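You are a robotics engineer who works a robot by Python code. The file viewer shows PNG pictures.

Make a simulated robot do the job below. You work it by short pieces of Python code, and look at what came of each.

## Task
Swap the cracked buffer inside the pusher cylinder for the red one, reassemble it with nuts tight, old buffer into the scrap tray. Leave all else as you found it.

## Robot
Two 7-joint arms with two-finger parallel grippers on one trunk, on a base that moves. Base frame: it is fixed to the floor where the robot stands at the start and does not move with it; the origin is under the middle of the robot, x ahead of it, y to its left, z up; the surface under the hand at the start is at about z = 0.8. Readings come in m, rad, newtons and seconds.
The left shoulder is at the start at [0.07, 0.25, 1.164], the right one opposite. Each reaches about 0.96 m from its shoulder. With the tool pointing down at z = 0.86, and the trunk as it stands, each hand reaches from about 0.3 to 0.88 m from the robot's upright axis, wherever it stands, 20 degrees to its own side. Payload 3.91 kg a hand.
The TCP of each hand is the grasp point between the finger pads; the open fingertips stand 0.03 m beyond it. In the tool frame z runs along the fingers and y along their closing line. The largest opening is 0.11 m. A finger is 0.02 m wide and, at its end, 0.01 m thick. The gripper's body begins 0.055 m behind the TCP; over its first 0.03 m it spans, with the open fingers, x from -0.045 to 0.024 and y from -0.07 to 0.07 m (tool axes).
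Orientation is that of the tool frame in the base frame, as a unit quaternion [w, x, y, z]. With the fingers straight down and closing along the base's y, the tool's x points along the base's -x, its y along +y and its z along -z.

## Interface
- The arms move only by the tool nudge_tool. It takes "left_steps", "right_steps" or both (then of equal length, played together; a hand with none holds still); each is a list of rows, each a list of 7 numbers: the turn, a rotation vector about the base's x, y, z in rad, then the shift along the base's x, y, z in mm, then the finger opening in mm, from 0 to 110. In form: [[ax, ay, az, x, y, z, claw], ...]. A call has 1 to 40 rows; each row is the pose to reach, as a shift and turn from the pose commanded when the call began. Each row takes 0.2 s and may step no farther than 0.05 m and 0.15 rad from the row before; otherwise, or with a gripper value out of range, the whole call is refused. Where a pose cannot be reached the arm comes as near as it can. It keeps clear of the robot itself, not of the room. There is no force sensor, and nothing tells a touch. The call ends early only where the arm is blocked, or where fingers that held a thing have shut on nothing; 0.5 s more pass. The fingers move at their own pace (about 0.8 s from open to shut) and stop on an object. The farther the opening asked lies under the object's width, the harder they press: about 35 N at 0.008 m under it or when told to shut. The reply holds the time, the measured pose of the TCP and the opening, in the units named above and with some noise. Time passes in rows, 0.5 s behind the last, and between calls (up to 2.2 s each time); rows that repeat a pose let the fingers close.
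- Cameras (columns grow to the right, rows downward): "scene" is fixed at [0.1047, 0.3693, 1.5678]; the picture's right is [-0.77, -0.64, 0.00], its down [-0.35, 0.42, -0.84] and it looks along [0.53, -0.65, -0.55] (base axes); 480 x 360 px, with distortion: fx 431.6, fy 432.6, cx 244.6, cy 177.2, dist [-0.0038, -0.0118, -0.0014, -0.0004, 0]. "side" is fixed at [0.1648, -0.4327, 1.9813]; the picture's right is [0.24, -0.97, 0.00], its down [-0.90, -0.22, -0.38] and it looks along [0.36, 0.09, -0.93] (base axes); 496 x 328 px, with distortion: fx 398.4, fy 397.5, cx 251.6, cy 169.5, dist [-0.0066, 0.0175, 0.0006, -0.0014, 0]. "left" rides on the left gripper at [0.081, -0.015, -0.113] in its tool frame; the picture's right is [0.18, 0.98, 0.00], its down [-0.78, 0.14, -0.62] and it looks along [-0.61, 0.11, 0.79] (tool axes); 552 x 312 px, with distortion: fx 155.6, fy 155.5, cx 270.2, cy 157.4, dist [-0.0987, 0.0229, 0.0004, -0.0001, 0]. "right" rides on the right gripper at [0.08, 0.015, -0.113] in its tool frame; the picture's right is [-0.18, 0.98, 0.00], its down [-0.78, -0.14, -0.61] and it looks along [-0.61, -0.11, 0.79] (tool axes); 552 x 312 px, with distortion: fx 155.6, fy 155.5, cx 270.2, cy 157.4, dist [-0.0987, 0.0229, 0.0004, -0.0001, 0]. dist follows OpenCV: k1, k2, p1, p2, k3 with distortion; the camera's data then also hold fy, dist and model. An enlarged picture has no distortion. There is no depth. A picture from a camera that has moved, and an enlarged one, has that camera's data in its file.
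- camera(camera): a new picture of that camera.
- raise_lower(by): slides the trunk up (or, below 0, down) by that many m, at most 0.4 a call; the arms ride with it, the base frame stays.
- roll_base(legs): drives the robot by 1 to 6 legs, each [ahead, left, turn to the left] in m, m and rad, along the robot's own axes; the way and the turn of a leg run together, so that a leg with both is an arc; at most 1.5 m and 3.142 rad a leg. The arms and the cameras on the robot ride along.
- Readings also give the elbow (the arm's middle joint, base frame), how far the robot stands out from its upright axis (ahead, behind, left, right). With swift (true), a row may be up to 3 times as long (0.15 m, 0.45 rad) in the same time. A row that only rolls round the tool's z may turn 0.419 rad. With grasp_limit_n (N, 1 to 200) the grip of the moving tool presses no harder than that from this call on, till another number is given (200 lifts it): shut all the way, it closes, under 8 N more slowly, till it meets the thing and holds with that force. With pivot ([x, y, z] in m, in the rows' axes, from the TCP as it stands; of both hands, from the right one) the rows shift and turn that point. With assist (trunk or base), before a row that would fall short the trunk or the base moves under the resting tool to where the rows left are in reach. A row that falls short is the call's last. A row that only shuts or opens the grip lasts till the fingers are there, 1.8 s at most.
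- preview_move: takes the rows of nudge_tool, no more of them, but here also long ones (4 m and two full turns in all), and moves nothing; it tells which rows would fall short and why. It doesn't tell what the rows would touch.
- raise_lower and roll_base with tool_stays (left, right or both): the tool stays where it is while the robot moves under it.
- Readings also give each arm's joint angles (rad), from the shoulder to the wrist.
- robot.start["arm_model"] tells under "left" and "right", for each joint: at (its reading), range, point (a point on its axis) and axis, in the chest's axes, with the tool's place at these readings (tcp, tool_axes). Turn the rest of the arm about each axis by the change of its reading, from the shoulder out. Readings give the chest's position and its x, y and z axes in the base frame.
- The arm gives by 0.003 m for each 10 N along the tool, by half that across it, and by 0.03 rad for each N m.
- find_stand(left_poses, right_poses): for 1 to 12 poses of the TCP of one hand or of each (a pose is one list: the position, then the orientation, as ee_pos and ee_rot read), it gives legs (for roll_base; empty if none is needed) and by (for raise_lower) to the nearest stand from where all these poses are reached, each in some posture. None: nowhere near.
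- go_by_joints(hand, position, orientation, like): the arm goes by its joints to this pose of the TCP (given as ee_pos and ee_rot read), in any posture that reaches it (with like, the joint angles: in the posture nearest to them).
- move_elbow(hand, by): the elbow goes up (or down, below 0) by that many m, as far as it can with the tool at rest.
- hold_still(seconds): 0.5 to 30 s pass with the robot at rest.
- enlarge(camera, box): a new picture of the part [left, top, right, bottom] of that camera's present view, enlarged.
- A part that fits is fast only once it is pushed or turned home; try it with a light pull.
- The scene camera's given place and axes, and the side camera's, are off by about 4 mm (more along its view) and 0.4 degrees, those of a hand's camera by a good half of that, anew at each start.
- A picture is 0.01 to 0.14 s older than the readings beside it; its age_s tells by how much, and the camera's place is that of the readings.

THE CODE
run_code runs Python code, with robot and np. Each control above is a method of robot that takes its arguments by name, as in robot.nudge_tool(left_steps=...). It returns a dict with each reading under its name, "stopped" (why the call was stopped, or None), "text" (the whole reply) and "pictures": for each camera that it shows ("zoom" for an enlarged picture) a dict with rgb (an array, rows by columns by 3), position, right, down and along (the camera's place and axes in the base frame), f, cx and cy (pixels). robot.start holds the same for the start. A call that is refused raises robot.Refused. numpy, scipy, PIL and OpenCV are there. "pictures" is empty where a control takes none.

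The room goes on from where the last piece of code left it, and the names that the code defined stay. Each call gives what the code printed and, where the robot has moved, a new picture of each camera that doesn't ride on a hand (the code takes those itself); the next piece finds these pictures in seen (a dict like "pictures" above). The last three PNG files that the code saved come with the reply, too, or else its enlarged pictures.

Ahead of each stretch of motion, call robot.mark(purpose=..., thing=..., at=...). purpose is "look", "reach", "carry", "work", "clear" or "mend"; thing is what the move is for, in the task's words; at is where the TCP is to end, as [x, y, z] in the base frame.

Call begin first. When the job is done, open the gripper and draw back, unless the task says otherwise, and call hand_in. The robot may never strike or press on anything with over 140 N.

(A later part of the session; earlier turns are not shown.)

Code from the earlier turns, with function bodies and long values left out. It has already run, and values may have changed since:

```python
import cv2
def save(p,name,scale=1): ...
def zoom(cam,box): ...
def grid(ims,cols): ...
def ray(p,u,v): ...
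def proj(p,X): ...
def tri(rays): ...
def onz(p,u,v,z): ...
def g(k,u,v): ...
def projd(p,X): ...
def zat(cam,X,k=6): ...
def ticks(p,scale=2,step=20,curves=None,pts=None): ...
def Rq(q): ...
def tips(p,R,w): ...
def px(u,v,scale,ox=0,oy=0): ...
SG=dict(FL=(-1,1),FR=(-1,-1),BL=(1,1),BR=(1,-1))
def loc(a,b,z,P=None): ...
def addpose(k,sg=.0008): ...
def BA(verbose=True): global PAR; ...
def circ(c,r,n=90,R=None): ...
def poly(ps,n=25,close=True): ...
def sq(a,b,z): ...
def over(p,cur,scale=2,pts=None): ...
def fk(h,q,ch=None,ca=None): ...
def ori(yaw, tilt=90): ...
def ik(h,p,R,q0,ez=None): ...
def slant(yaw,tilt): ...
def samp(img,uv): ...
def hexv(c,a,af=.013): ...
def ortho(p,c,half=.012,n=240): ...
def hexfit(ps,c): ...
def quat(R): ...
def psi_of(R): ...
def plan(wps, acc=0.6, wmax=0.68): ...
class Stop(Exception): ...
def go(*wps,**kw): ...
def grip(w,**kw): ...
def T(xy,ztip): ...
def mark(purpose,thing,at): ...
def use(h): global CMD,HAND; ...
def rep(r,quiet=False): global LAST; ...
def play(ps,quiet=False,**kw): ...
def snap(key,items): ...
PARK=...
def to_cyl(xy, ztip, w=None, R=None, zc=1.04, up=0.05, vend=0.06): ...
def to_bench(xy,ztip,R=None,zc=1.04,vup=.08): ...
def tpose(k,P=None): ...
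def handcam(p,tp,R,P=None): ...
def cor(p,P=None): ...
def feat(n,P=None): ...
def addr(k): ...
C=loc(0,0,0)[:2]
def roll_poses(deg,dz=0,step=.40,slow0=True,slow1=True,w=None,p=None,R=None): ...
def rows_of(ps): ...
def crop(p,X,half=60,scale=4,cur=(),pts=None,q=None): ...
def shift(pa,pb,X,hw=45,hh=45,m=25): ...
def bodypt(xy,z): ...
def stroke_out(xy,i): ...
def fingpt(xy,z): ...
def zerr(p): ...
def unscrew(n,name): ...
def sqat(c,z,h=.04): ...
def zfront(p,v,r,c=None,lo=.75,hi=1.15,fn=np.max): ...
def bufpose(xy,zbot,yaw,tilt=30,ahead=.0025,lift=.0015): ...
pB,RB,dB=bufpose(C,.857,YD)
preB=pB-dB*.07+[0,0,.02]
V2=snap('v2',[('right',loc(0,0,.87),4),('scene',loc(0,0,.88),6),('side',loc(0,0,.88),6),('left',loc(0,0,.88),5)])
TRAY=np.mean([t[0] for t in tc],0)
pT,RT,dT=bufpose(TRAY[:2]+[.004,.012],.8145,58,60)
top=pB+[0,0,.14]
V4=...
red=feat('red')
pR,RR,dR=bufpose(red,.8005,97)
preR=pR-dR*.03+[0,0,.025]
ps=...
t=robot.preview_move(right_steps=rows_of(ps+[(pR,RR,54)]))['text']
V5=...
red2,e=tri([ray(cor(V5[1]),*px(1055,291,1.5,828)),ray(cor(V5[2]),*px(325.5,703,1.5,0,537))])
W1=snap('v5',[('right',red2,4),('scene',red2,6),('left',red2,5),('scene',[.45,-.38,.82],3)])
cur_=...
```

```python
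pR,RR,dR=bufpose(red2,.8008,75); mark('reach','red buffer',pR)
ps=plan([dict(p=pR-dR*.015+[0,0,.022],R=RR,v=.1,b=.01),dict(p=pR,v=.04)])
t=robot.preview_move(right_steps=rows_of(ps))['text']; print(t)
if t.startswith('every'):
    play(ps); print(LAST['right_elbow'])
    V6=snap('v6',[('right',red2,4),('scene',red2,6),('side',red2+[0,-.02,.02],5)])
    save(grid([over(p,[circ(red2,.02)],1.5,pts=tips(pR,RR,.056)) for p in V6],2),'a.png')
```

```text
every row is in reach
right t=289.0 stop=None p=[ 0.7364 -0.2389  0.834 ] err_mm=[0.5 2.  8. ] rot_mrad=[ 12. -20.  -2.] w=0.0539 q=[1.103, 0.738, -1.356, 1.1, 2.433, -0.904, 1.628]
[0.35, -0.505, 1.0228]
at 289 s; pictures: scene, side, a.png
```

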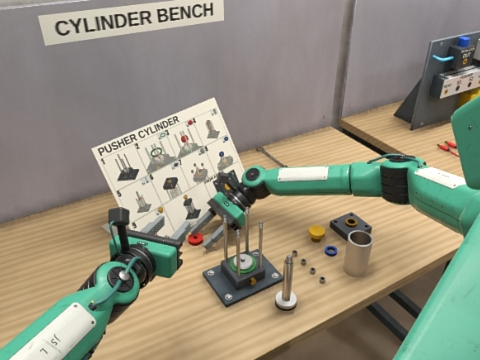

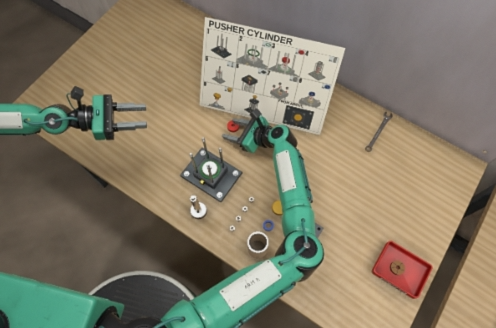

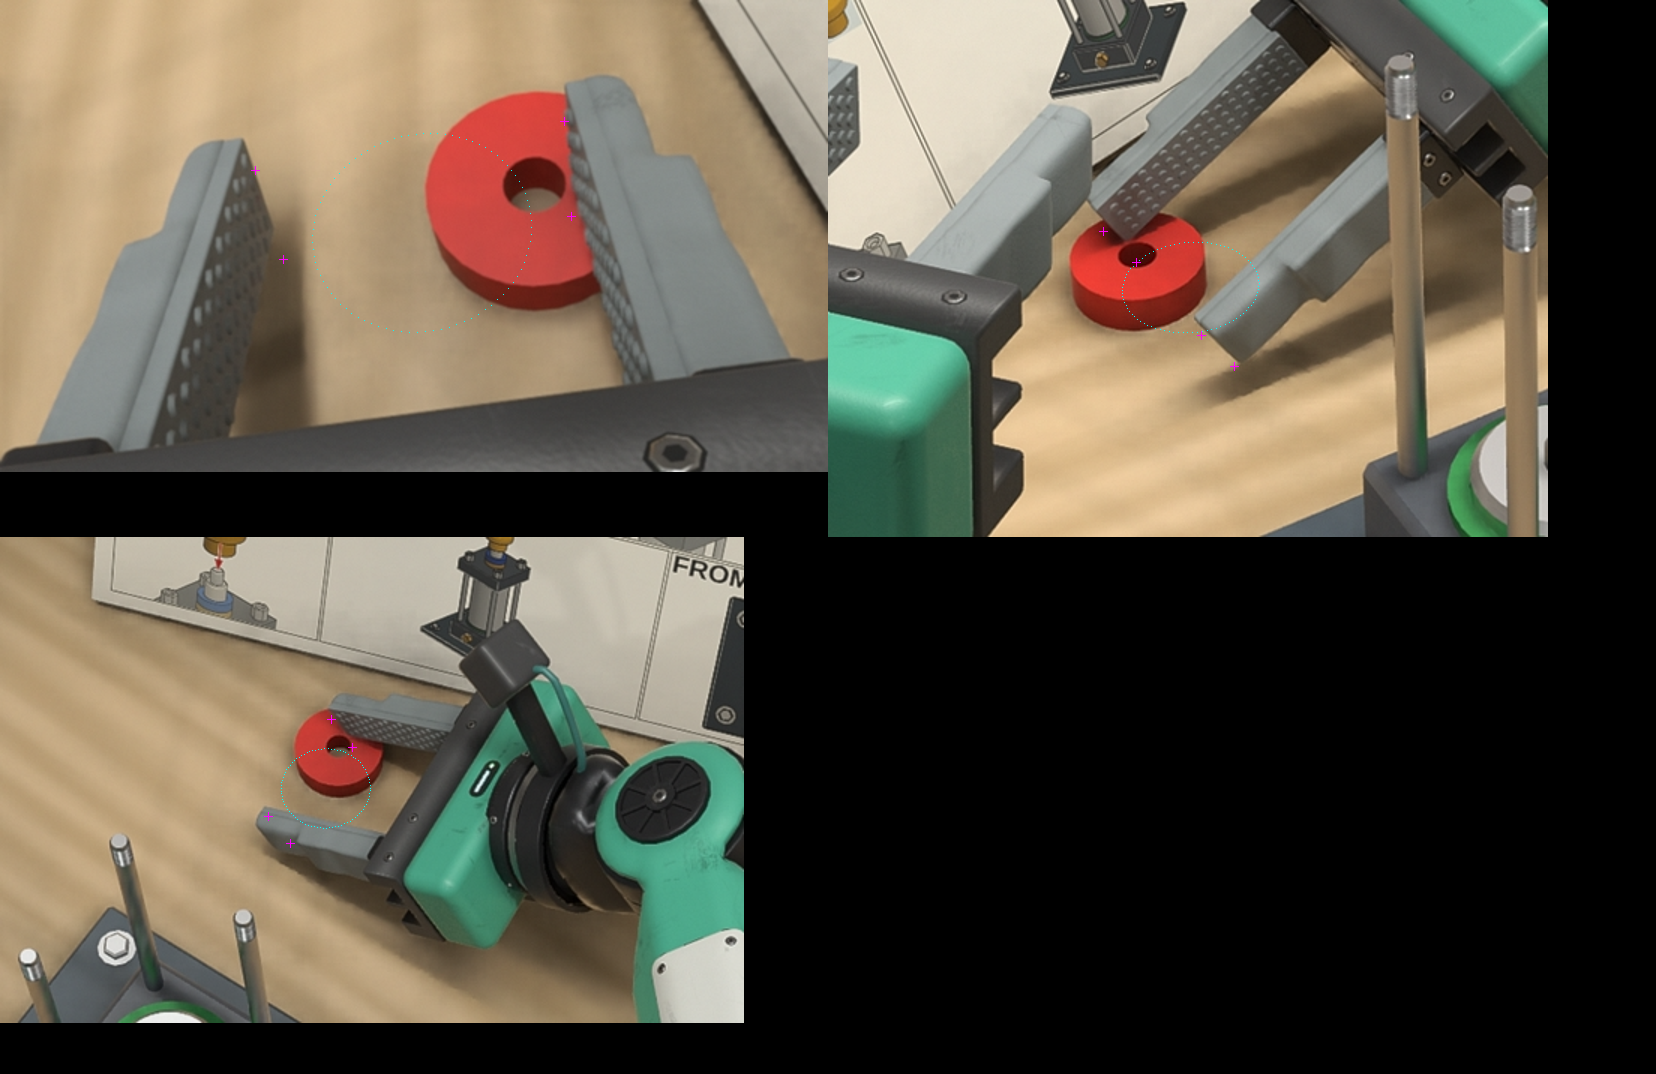

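```python
mark('mend','red buffer',pR+[0,0,.028])
go(dict(p=pR+[0,0,.028],v=.06))
def redfit(guess):
    out=[]
    p=zat('scene',guess,6); a=p['rgb'].astype(int); m=((a[...,0]-a[...,1]>50)&(a[...,0]>2.0*a[...,1])&(a[...,0]>2*a[...,2])).astype(np.float32)
    m=cv2.GaussianBlur(cv2.morphologyEx(m,cv2.MORPH_CLOSE,np.ones((5,5))),(0,0),1.2); q=cor(p)
    ys,xs=np.nonzero(m>.5); c0=onz(q,xs.mean(),ys.mean(),.806)
    def sc(c):
        h=cv2.convexHull((proj(q,np.r_[circ([*c,.8],.02),circ([*c,.812],.02)])*16).astype(np.int32)); im=np.zeros(m.shape,np.uint8); cv2.fillConvexPoly(im,h,255,cv2.LINE_AA,4); return np.abs(im/255-m).sum()
    from scipy.optimize import minimize
    s=minimize(lambda x:sc(c0[:2]+x/1000),[0,0],method='Nelder-Mead',options=dict(initial_simplex=[[0,0],[2,0],[0,2]],xatol=.05)); return np.array([*(c0[:2]+s.x/1000),.812]),p
ra,pa=redfit([.76,-.224,.812]); rep(robot.hold_still(seconds=1.0)); rb,pb=redfit(ra); print(ra,rb)
V7=snap('v7',[('right',rb,3),('scene',rb,6),('side',rb+[0,-.02,.02],5)])
save(grid([over(p,[circ(rb,.02)],1.5) for p in V7],2),'a.png')
```

```text
right t=290.1 stop=None p=[ 0.7362 -0.2388  0.8516] err_mm=[ 0.3  2.1 -2.4] rot_mrad=[ 4.  2. -0.] w=0.0539 q=[1.136, 0.759, -1.367, 1.14, 2.409, -0.911, 1.695]
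right t=291.1 stop=None p=[ 0.7359 -0.2391  0.8517] err_mm=[ 0.   1.8 -2.3] rot_mrad=[ 4.  2. -0.] w=0.0539 q=[1.136, 0.761, -1.367, 1.14, 2.409, -0.913, 1.693]
[ 0.7629 -0.2232  0.812 ] [ 0.7628 -0.2231  0.812 ]
at 291 s; pictures: scene, side, a.png
```

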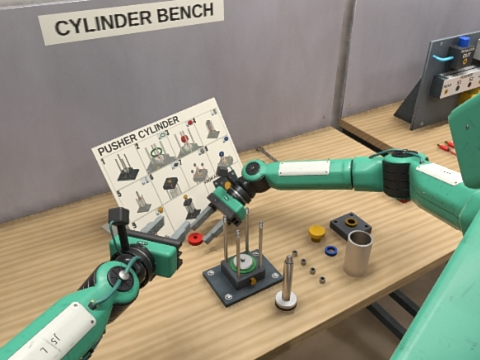

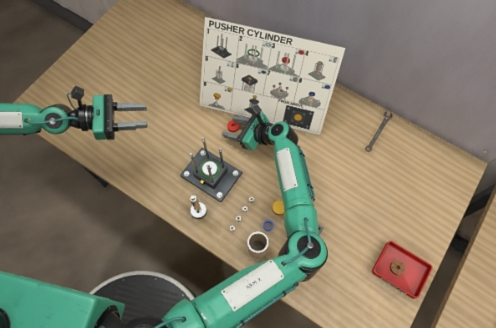

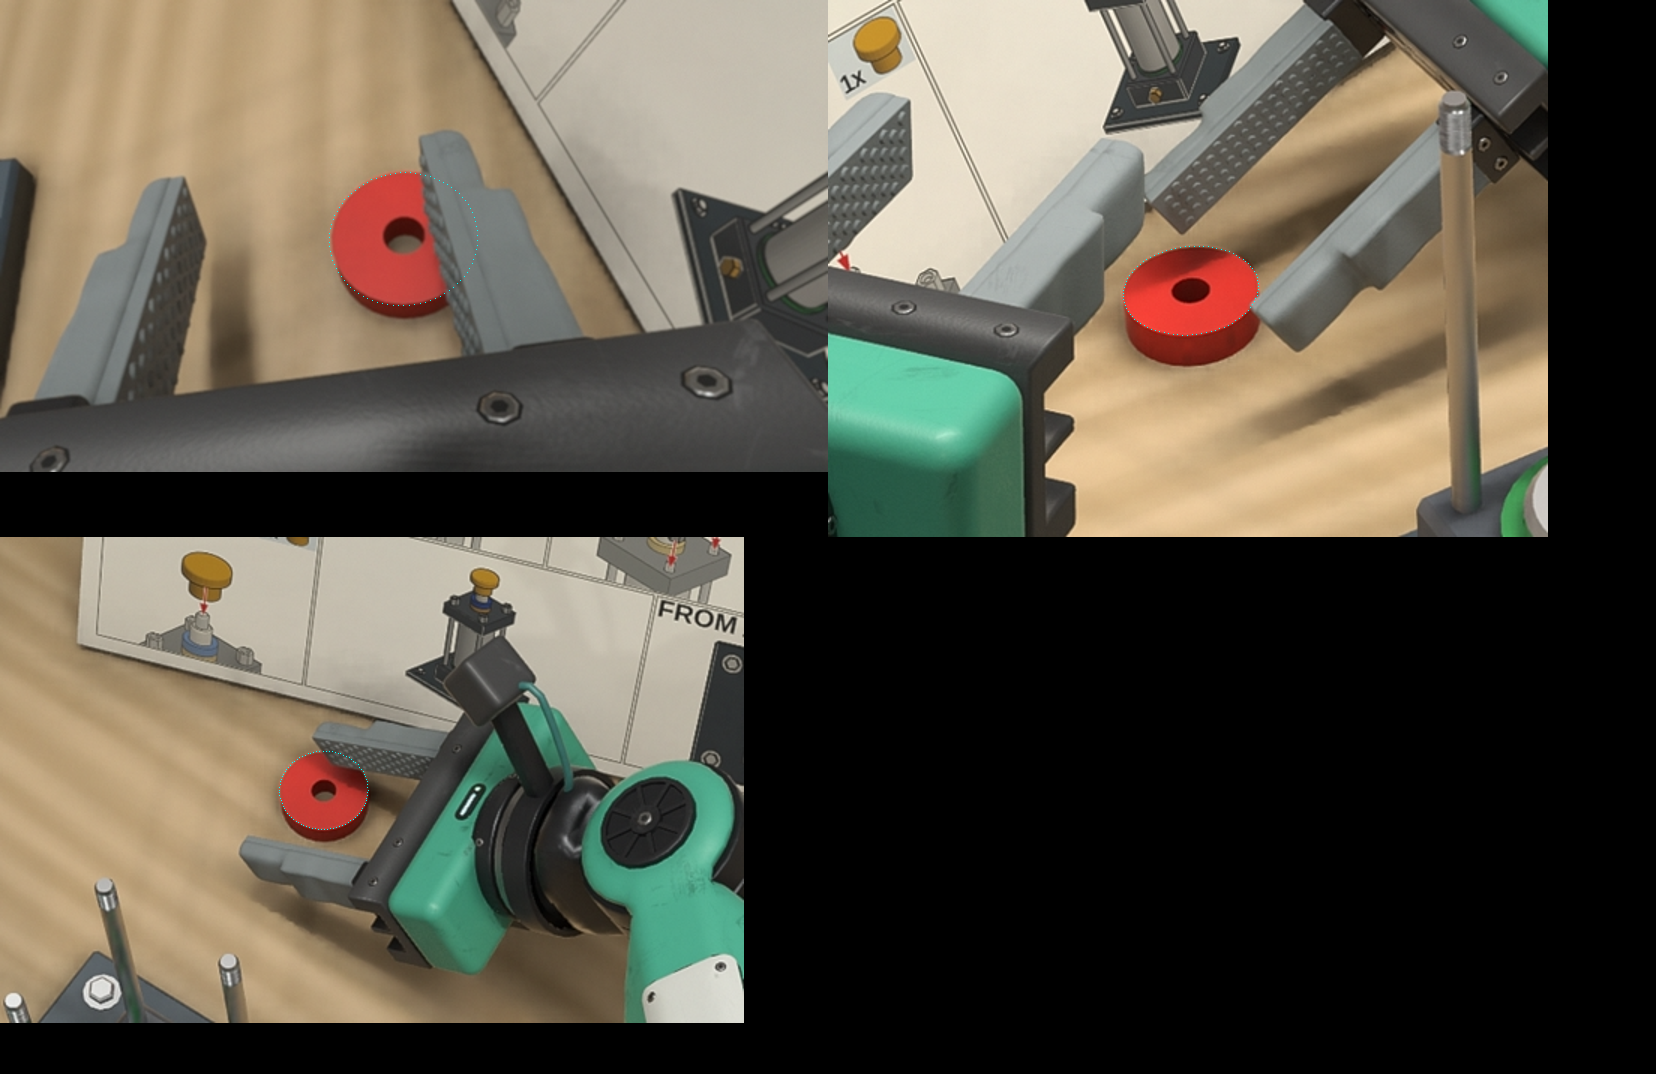

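```python
pR,RR,dR=bufpose(rb,.801,60); pR=pR+[0,-.001,0]; mark('reach','red buffer',pR)
go(dict(p=pR+[0,0,.02],R=RR,v=.08))
rc,_=redfit(rb); print(rc)
if np.linalg.norm(rc-rb)<.003: go(dict(p=pR,v=.035))
V8=snap('v8',[('right',rb,4),('scene',rb,6),('side',rb+[0,-.02,.02],5)])
save(grid([over(p,[circ(rb,.02)],1.5,pts=tips(bufpose(rb,.8,60)[0],RR,.056)) for p in V8],2),'a.png')
```

```text
right t=292.0 stop=None p=[ 0.7537 -0.241   0.8456] err_mm=[ 0.2 -0.9 -0.6] rot_mrad=[2. 3. 2.] w=0.0539 q=[1.147, 0.798, -1.438, 1.244, 2.361, -0.606, 1.89]
[ 0.7629 -0.223   0.812 ]
right t=293.1 stop=None p=[ 0.7549 -0.2417  0.8254] err_mm=[ 1.4 -1.6 -0.8] rot_mrad=[1. 2. 1.] w=0.0539 q=[1.107, 0.777, -1.414, 1.208, 2.37, -0.611, 1.845]
at 293 s; pictures: scene, side, a.png
```

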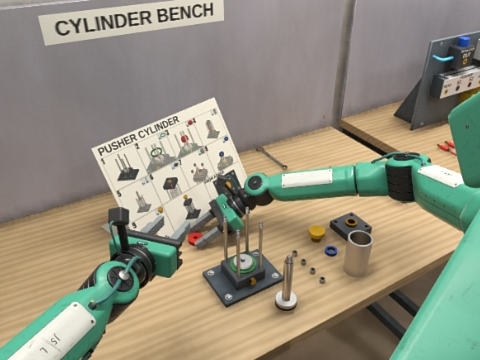

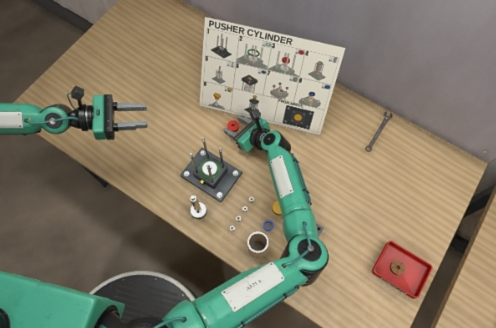

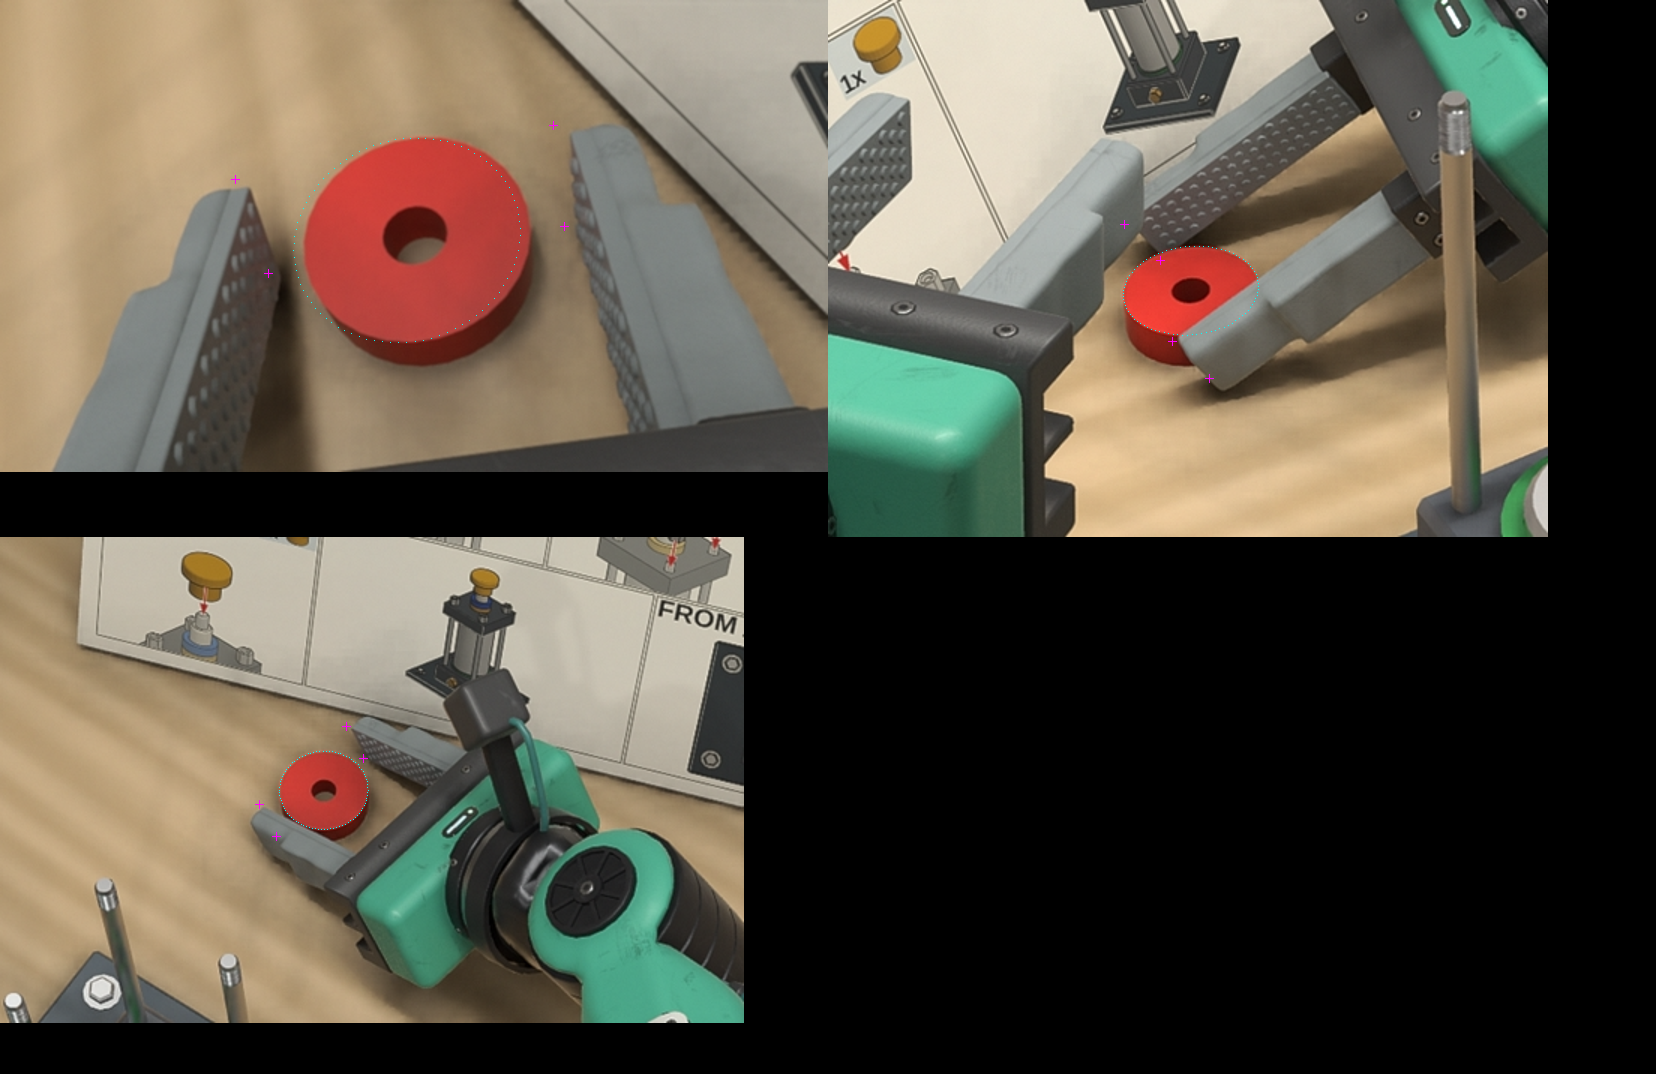

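```python
pR2=pR+dR*.0015; play([(pR2,RR,54),(pR2,RR,0)])
V9=snap('v9',[('right',rb,4)]); assert .036<LAST['right_gripper_width']<.042
mark('carry','red buffer',pB); top=pB+[0,0,.135]
ps=plan([dict(p=pR2+[0,0,.03],v=.07,b=.02),dict(p=[.715,-.245,1.05],R=slant(88,30),b=.07),dict(p=top+[0,0,.03],R=RB,b=.025),dict(p=top,v=.1)])
t=robot.preview_move(right_steps=rows_of(ps))['text']; print(t)
if t.startswith('every'):
    play(ps)
    V10=snap('v10',[('right',loc(0,0,1.0),4),('scene',loc(0,0,.99),6),('side',loc(0,0,.98),6)])
    save(grid([over(p,[circ([*C,1.004],.02)],1.5) for p in V9+V10],2),'a.png')
```

```text
right t=294.0 stop=None p=[ 0.754  -0.2389  0.8254] err_mm=[-0.3 -0.1 -0.8] rot_mrad=[1. 5. 3.] w=0.0375 q=[1.108, 0.773, -1.414, 1.204, 2.37, -0.611, 1.848]
every row is in reach
right t=297.1 stop=None p=[ 0.5854 -0.2161  1.0167] err_mm=[-1.9  0.7 -0.5] rot_mrad=[-2. -1. -1.] w=0.0375 q=[1.382, 0.895, -1.395, 1.485, 2.489, -1.461, 1.649]
at 297 s; pictures: scene, side, a.png
```

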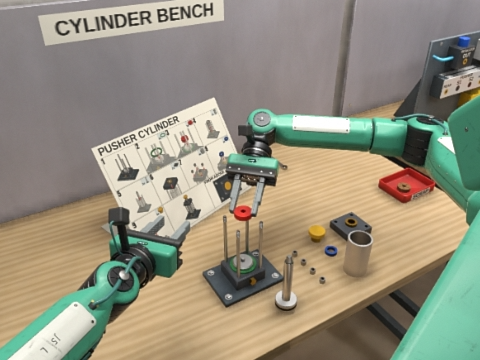

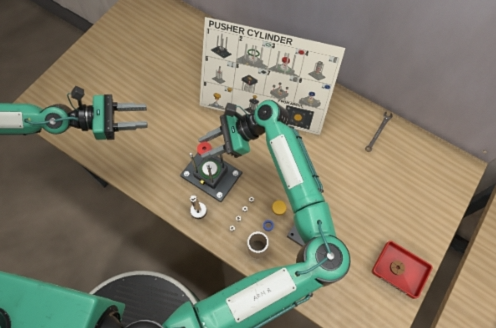

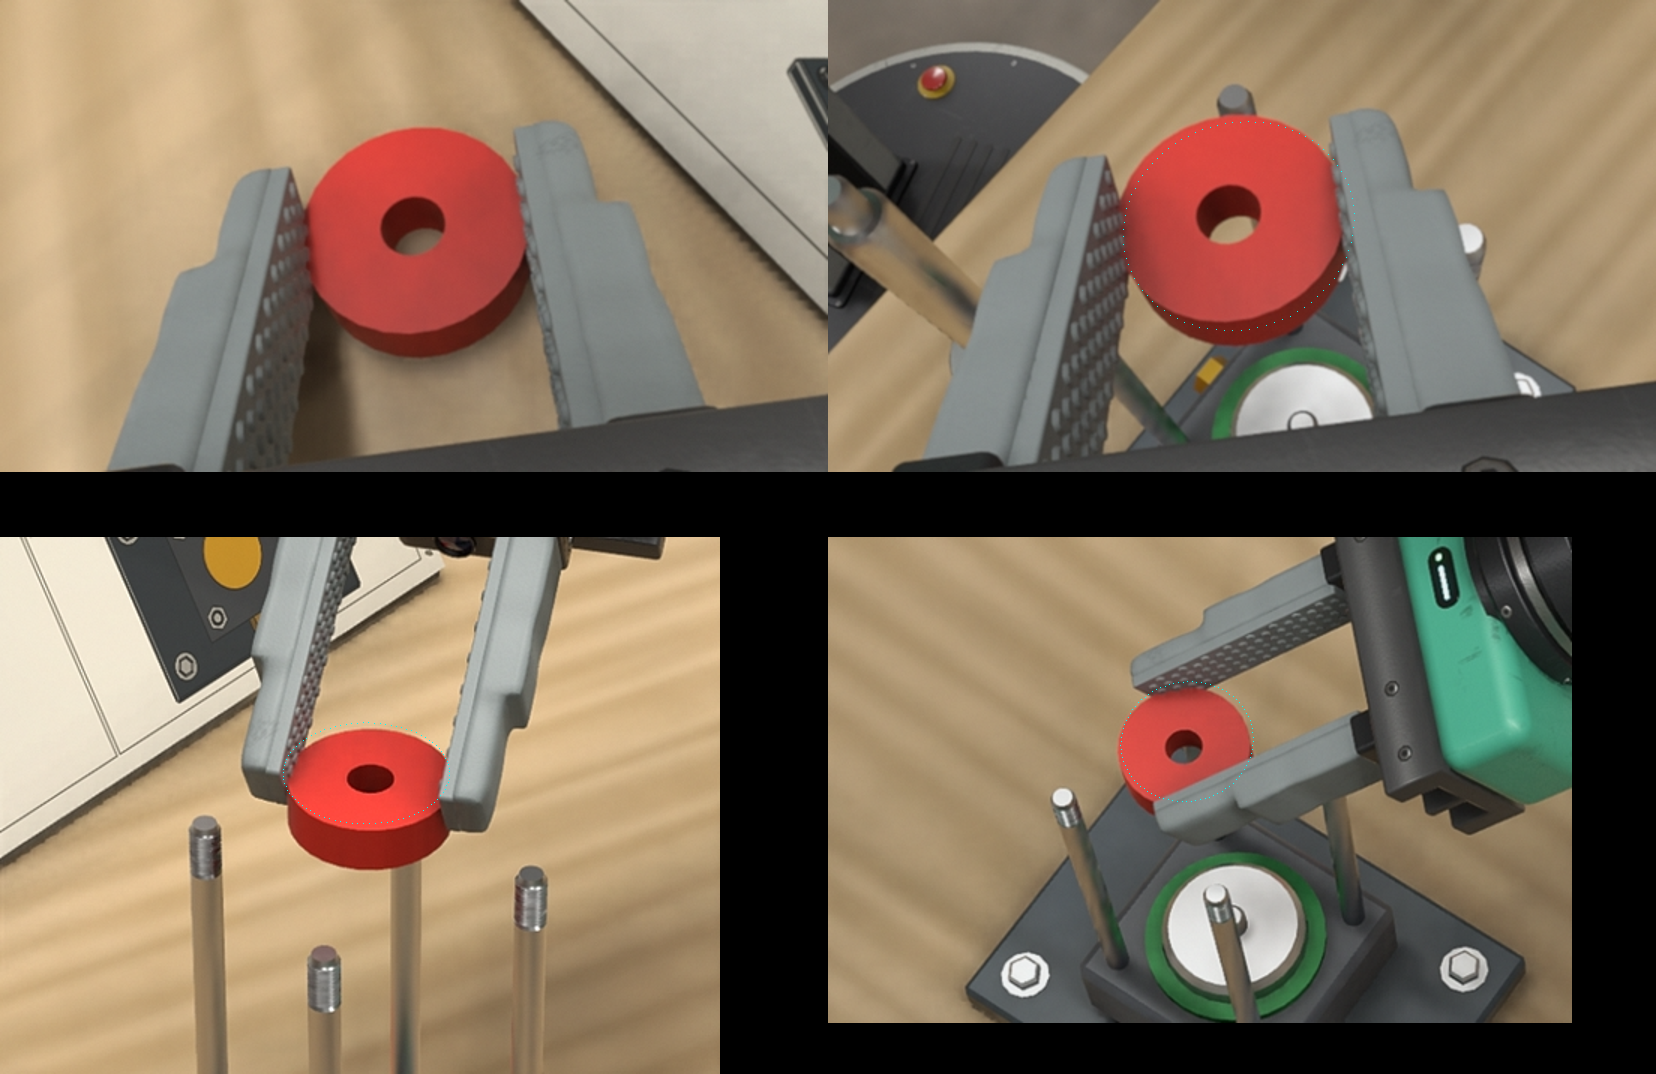

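```python
Xh,e=tri([ray(cor(V10[1]),*px(370,779,1.5,0,537)),ray(cor(V10[2]),*px(1183.5,746,1.5,828,537))]); print((Xh-[*C,1.004])*1000,e)
go(dict(p=pB+[.0005,0,.03],v=.09),dict(p=pB+[.0005,0,.0125],v=.04))
V11=snap('v11',[('right',loc(0,0,.875),6),('scene',loc(0,0,.86),6),('side',loc(0,0,.88),6)])
Xp=[*C,.881]
save(grid([crop(p,Xp,half=70,scale=4,cur=[circ(Xp,.02),circ(Xp,.0055,30),circ([*C,.865],.0035,20)]) for p in V11]+[crop(p,[*C,.865],half=70,scale=4,cur=[circ([*C,.865],.0035,20),circ([*C,.857],.005,20),circ([*C,.857],.022)]) for p in (V4[3],V5[2],V10[2])],3),'a.png')
```

```text
[-1.6468  0.5949 -0.8935] [np.float64(0.00012253958355007918), np.float64(0.0001225395835501348)]
right t=299.4 stop=None p=[ 0.5873 -0.2173  0.894 ] err_mm=[-0.5 -0.5 -0.7] rot_mrad=[2. 2. 1.] w=0.0375 q=[1.21, 0.846, -1.44, 1.386, 2.426, -1.393, 1.459]
at 299 s; pictures: scene, side, a.png
```

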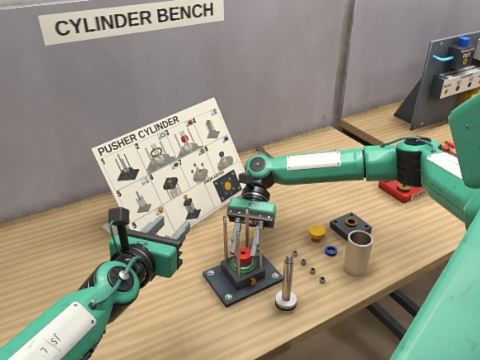

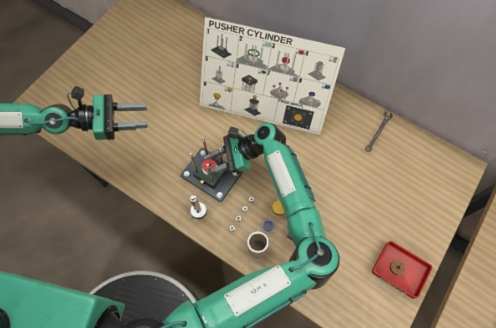

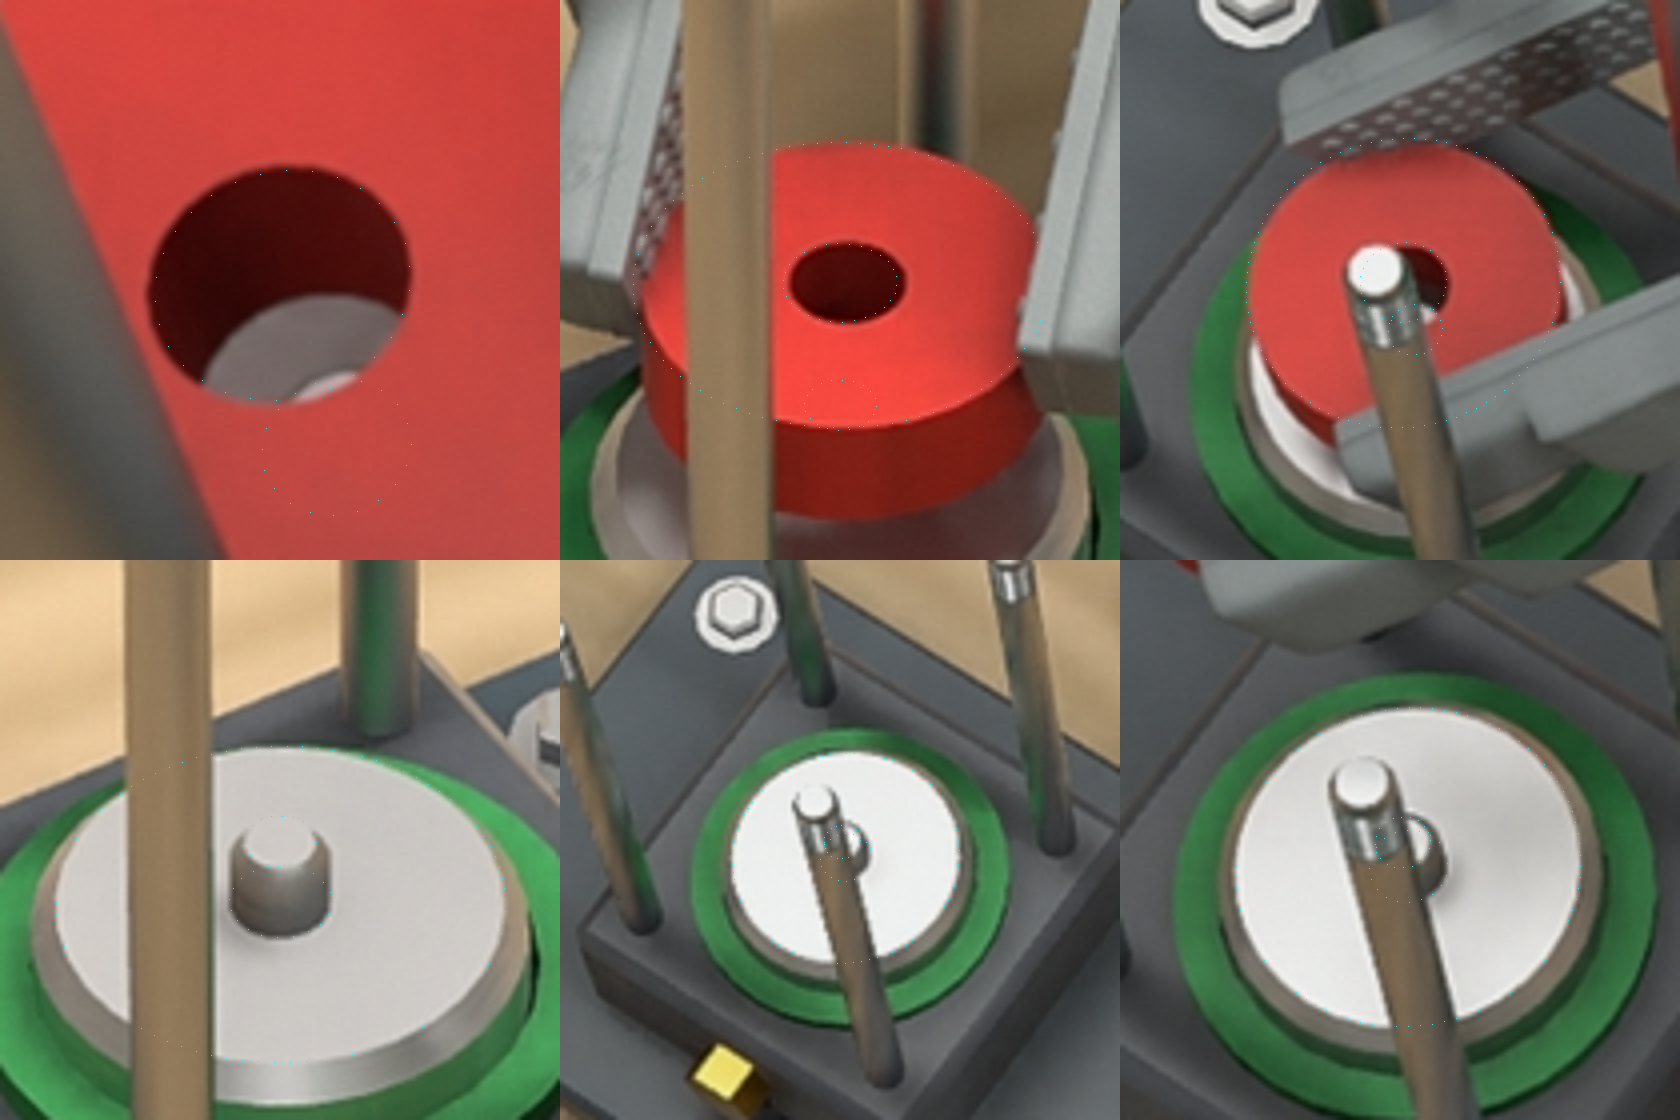

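```python
go(dict(p=pB+[.0005,0,-.0012],v=.018))
V12=snap('v12',[('right',loc(0,0,.87),4),('scene',loc(0,0,.86),6),('side',loc(0,0,.88),6)])
Xp=[*C,.869]
save(grid([crop(p,Xp,half=90,scale=3,cur=[circ(Xp,.02),circ(Xp,.0055,30)]) for p in V12+V2[:3]],3),'a.png')
```

```text
right t=300.4 stop=None p=[ 0.5877 -0.2159  0.8815] err_mm=[-0.1  0.9  0.5] rot_mrad=[3. 1. 2.] w=0.0375 q=[1.192, 0.836, -1.44, 1.37, 2.419, -1.389, 1.442]
at 300 s; pictures: scene, side, a.png
```

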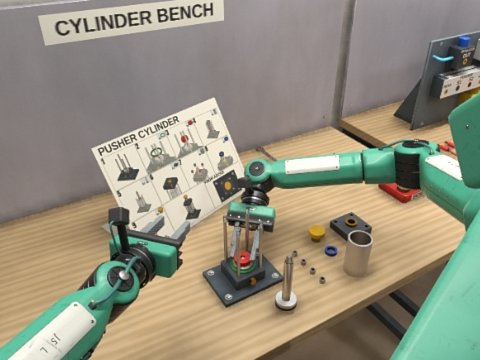

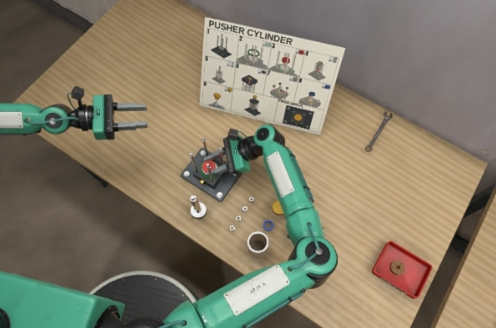

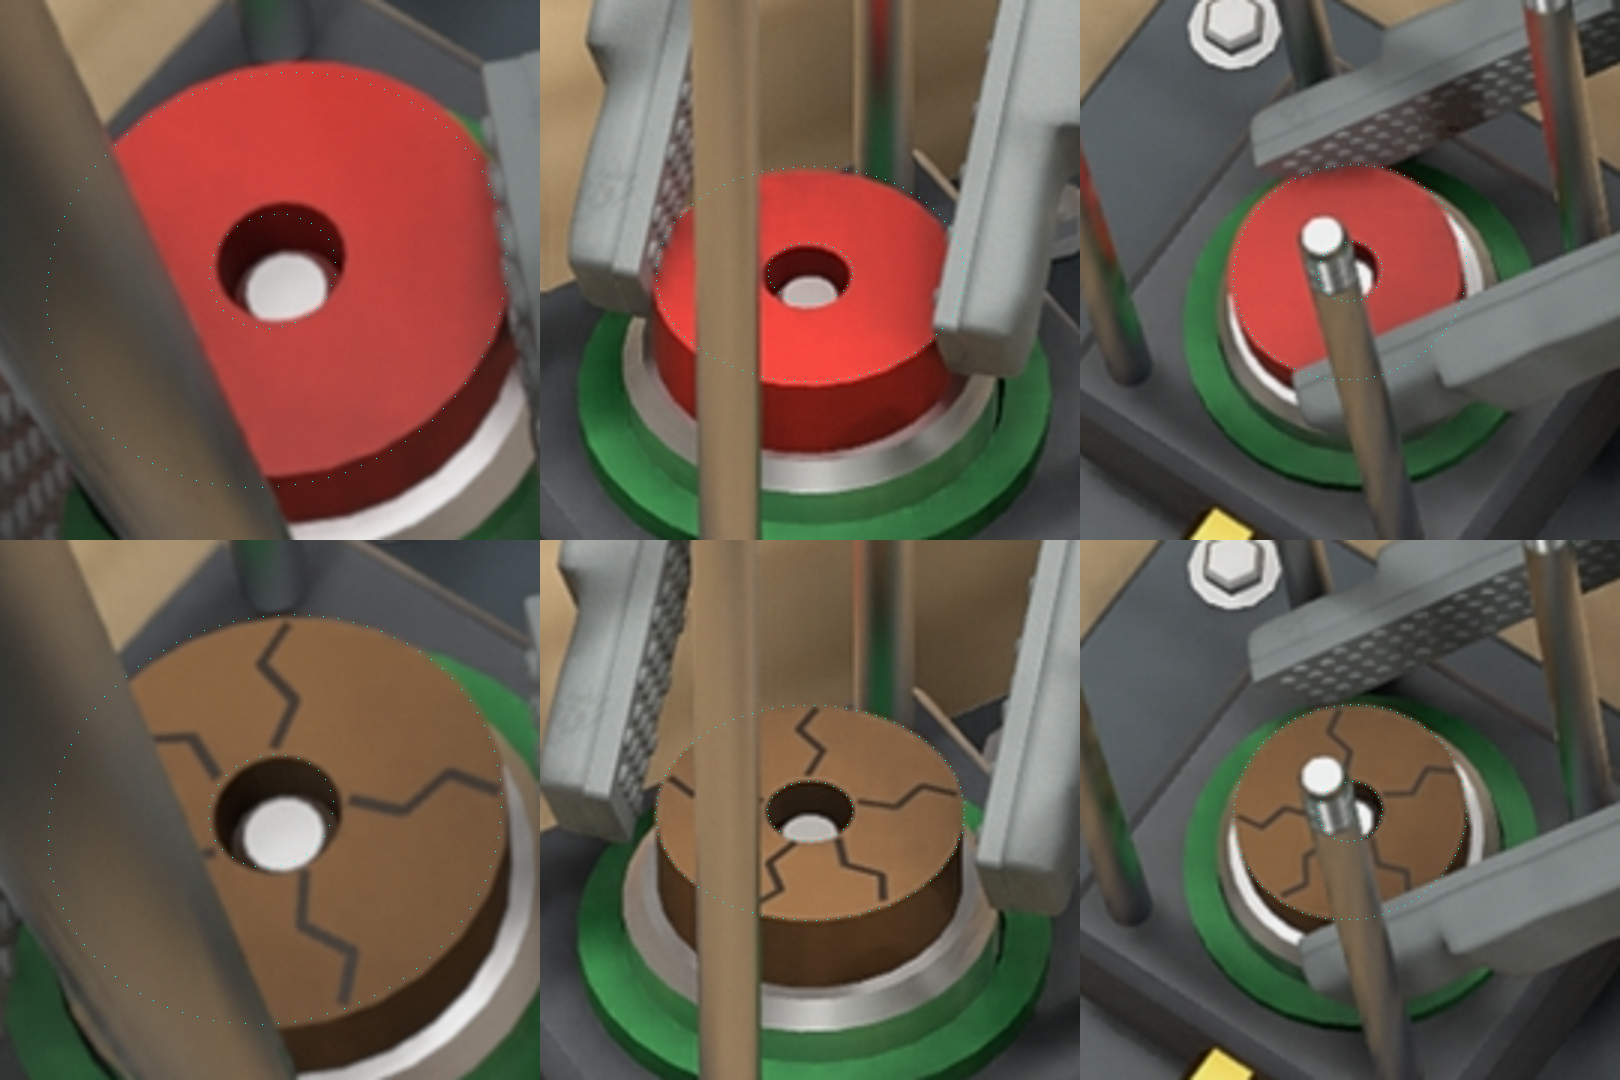

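```python
mark('work','red buffer',pB-[0,0,.004])
play([(pB+[.0005,0,-.004],RB,0)]*2+[(pB+[.0005,0,0],RB,0)])
mark('clear','red buffer',preB); grip(46.5)
# where the tube stands now
def ringfit(ps,c,r_in,r_out,span=.004,fitz=False):
    # bright flat ring (rim) between r_in and r_out
    best=None; qs=[cor(p) for p in ps]; gs=[cv2.GaussianBlur(p['rgb'].astype(np.float32),(0,0),.7) for p in ps]
    def sc(x):
        s=0
        for q,g in zip(qs,gs):
            for r in (r_in,r_out):
                if r: s+=np.sqrt(np.abs(samp(g,proj(q,circ(x,r-.0005)))-samp(g,proj(q,circ(x,r+.0005)))).sum(1)).mean()
        return s
    c=np.array(c,float)
    for sp,n in ((span,17),(span/8,11)):
        g_=np.linspace(-sp,sp,n); c=max((c+[a,b,0] for a in g_ for b in g_),key=sc)
    return c
k=PARK['tube']; ts=[zat('scene',[*k,.88],6),zat('side',[*k,.88],6)]
print([ringfit([p],[*k,.902],.025,.0283) for p in ts]); kt=ringfit(ts,[*k,.902],.025,.0283)[:2]; print(kt,k)
mark('reach','cylinder tube',T(kt,.867))
ps=plan([dict(p=pB-dB*.025+[0,0,.006],v=.04,b=.01),dict(p=preB,v=.1),dict(p=preB+[-.005,-.05,.06],b=.04,w=76),dict(p=T(kt,.965),R=ori(-19.5),b=.035),dict(p=T(kt,.92),v=.12)])
t=robot.preview_move(right_steps=rows_of(ps))['text']; print(t)
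if t.startswith('every'):
    play(ps)
    X1=snap('x1',[('right',[*kt,.89],4),('scene',[*kt,.88],6),('scene',loc(0,0,.86),6),('side',loc(0,0,.88),6)])
    save(grid([over(p,[circ([*kt,.902],.0283),circ([*C,.869],.02)],1.5) for p in X1],2),'a.png')
```

```text
right t=301.2 stop=None p=[ 0.5878 -0.2159  0.8814] err_mm=[ 0.   0.9 -0.8] rot_mrad=[0. 3. 2.] w=0.0375 q=[1.19, 0.833, -1.438, 1.365, 2.419, -1.393, 1.442]
right t=301.9 stop=None p=[ 0.5877 -0.2172  0.8818] err_mm=[-0.1 -0.4 -0.4] rot_mrad=[2. 5. 1.] w=0.0462 q=[1.19, 0.833, -1.438, 1.365, 2.419, -1.393, 1.442]
[array([ 0.3844, -0.3959,  0.902 ]), array([ 0.3841, -0.3983,  0.902 ])]
[ 0.3841 -0.3983] [ 0.3878 -0.3975]
every row is in reach
right t=306.4 stop=None p=[ 0.3831 -0.398   0.9489] err_mm=[-1.   0.3 -1.1] rot_mrad=[0. 0. 1.] w=0.0763 q=[1.374, 1.527, -1.429, 2.327, 1.522, -1.536, 1.138]
at 306 s; pictures: scene, side, a.png
```

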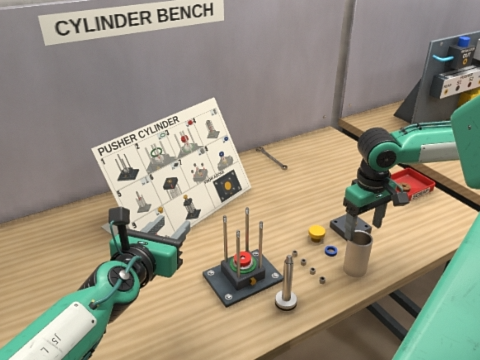

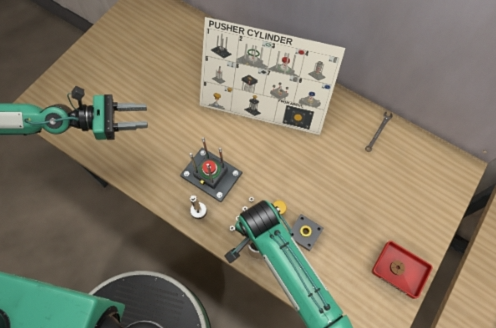

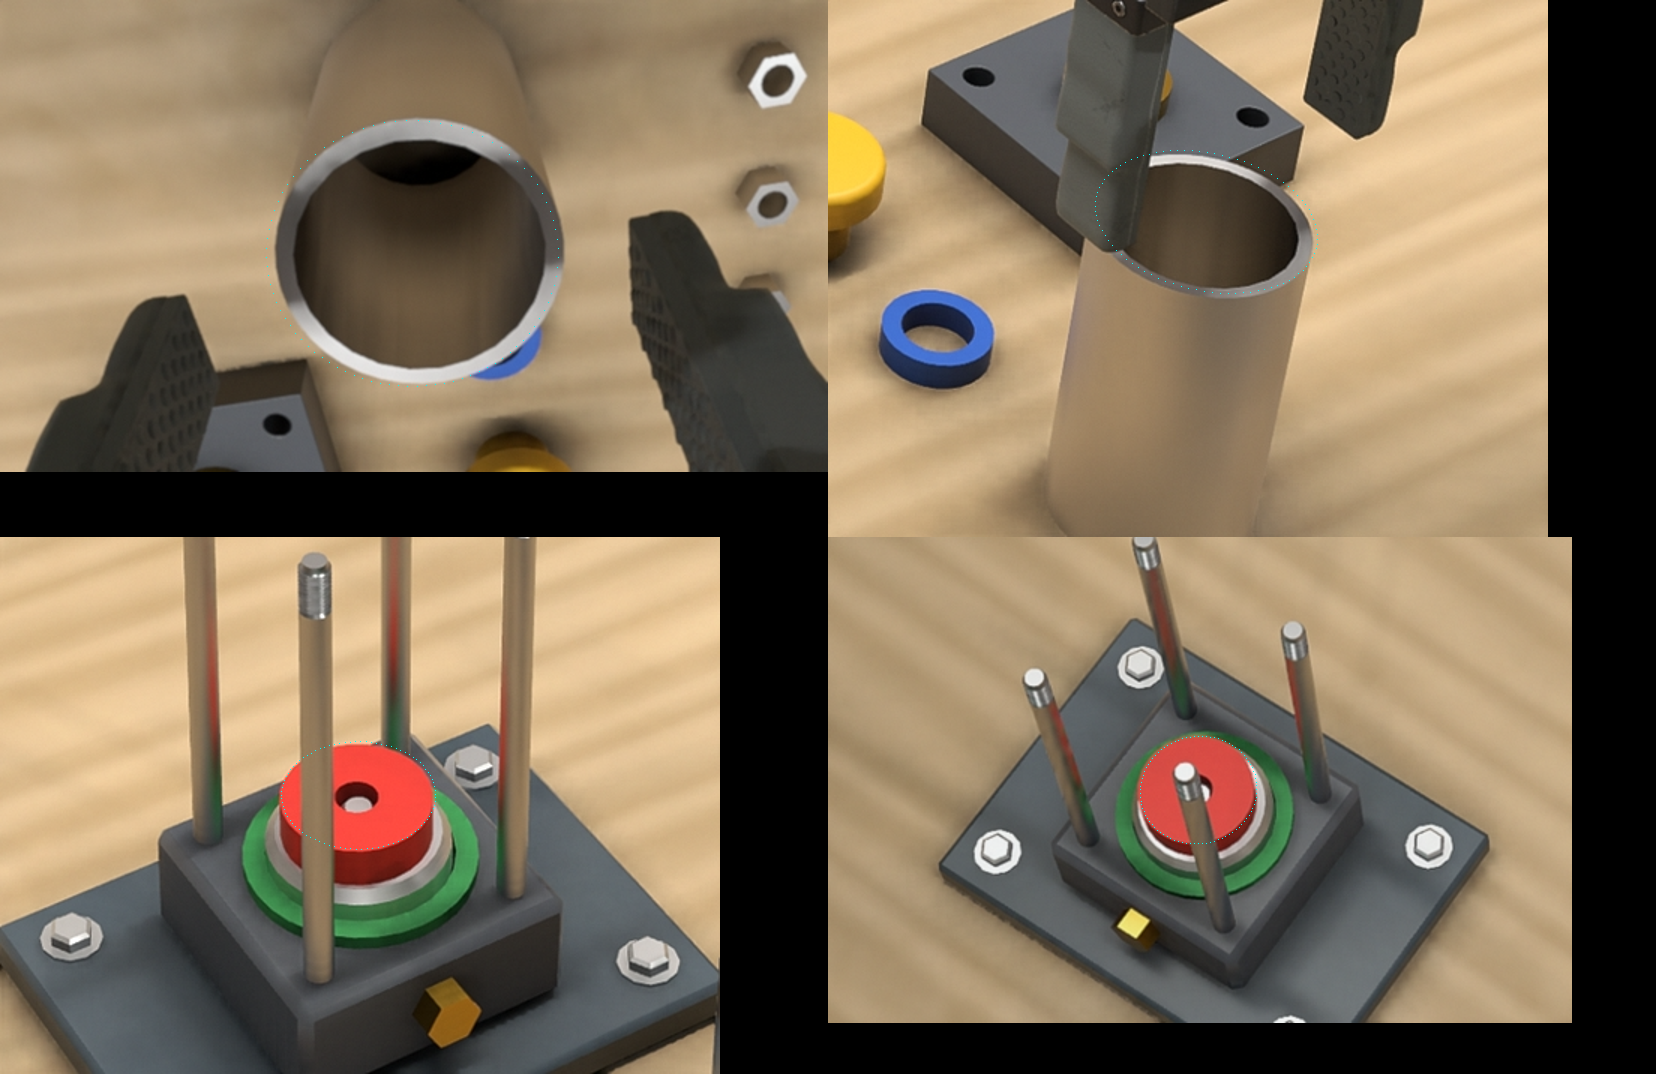

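```python
kt2=kt+[.001,.001]
go(dict(p=T(kt2,.867),v=.08)); grip(0); assert .053<LAST['right_gripper_width']<.058
mark('carry','cylinder tube',T(C,.915))
ps=plan([dict(p=T(kt2,.92),v=.12,b=.03),dict(p=T(kt2+(C-kt2)*.2,1.085),R=ori(25),b=.06),dict(p=T(C,1.09),R=ori(70.5),b=.027),dict(p=T(C,1.055),v=.12),dict(p=T(C,.97),v=.09),dict(p=T(C,.943),v=.05)])
t=robot.preview_move(right_steps=rows_of(ps))['text']; print(t)
if t.startswith('every'):
    play(ps)
    X2=snap('x2',[('right',loc(0,0,.87),4),('scene',loc(0,0,.89),6),('side',loc(0,0,.88),6),('left',loc(0,0,.89),5)])
    save(grid([over(p,[circ([*C,.876],.0283),circ([*C,.978],.0283),circ([*C,.848],.031)],1.8) for p in X2],2),'a.png')
```

```text
right t=307.6 stop=None p=[ 0.3853 -0.3967  0.8963] err_mm=[ 0.2  0.6 -0.7] rot_mrad=[0. 0. 1.] w=0.0763 q=[1.272, 1.499, -1.492, 2.302, 1.403, -1.422, 1.154]
right t=308.6 stop=None p=[ 0.3856 -0.397   0.897 ] err_mm=[0.5 0.3 0. ] rot_mrad=[0. 2. 3.] w=0.0565 q=[1.272, 1.499, -1.491, 2.3, 1.41, -1.424, 1.152]
every row is in reach
right t=313.8 stop=None p=[ 0.578  -0.1987  0.9727] err_mm=[-1.3  1.5 -0.3] rot_mrad=[ 1.  6. -3.] w=0.0565 q=[1.552, 0.757, -1.529, 1.812, 1.564, -1.602, -0.173]
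at 314 s; pictures: scene, side, a.png
```

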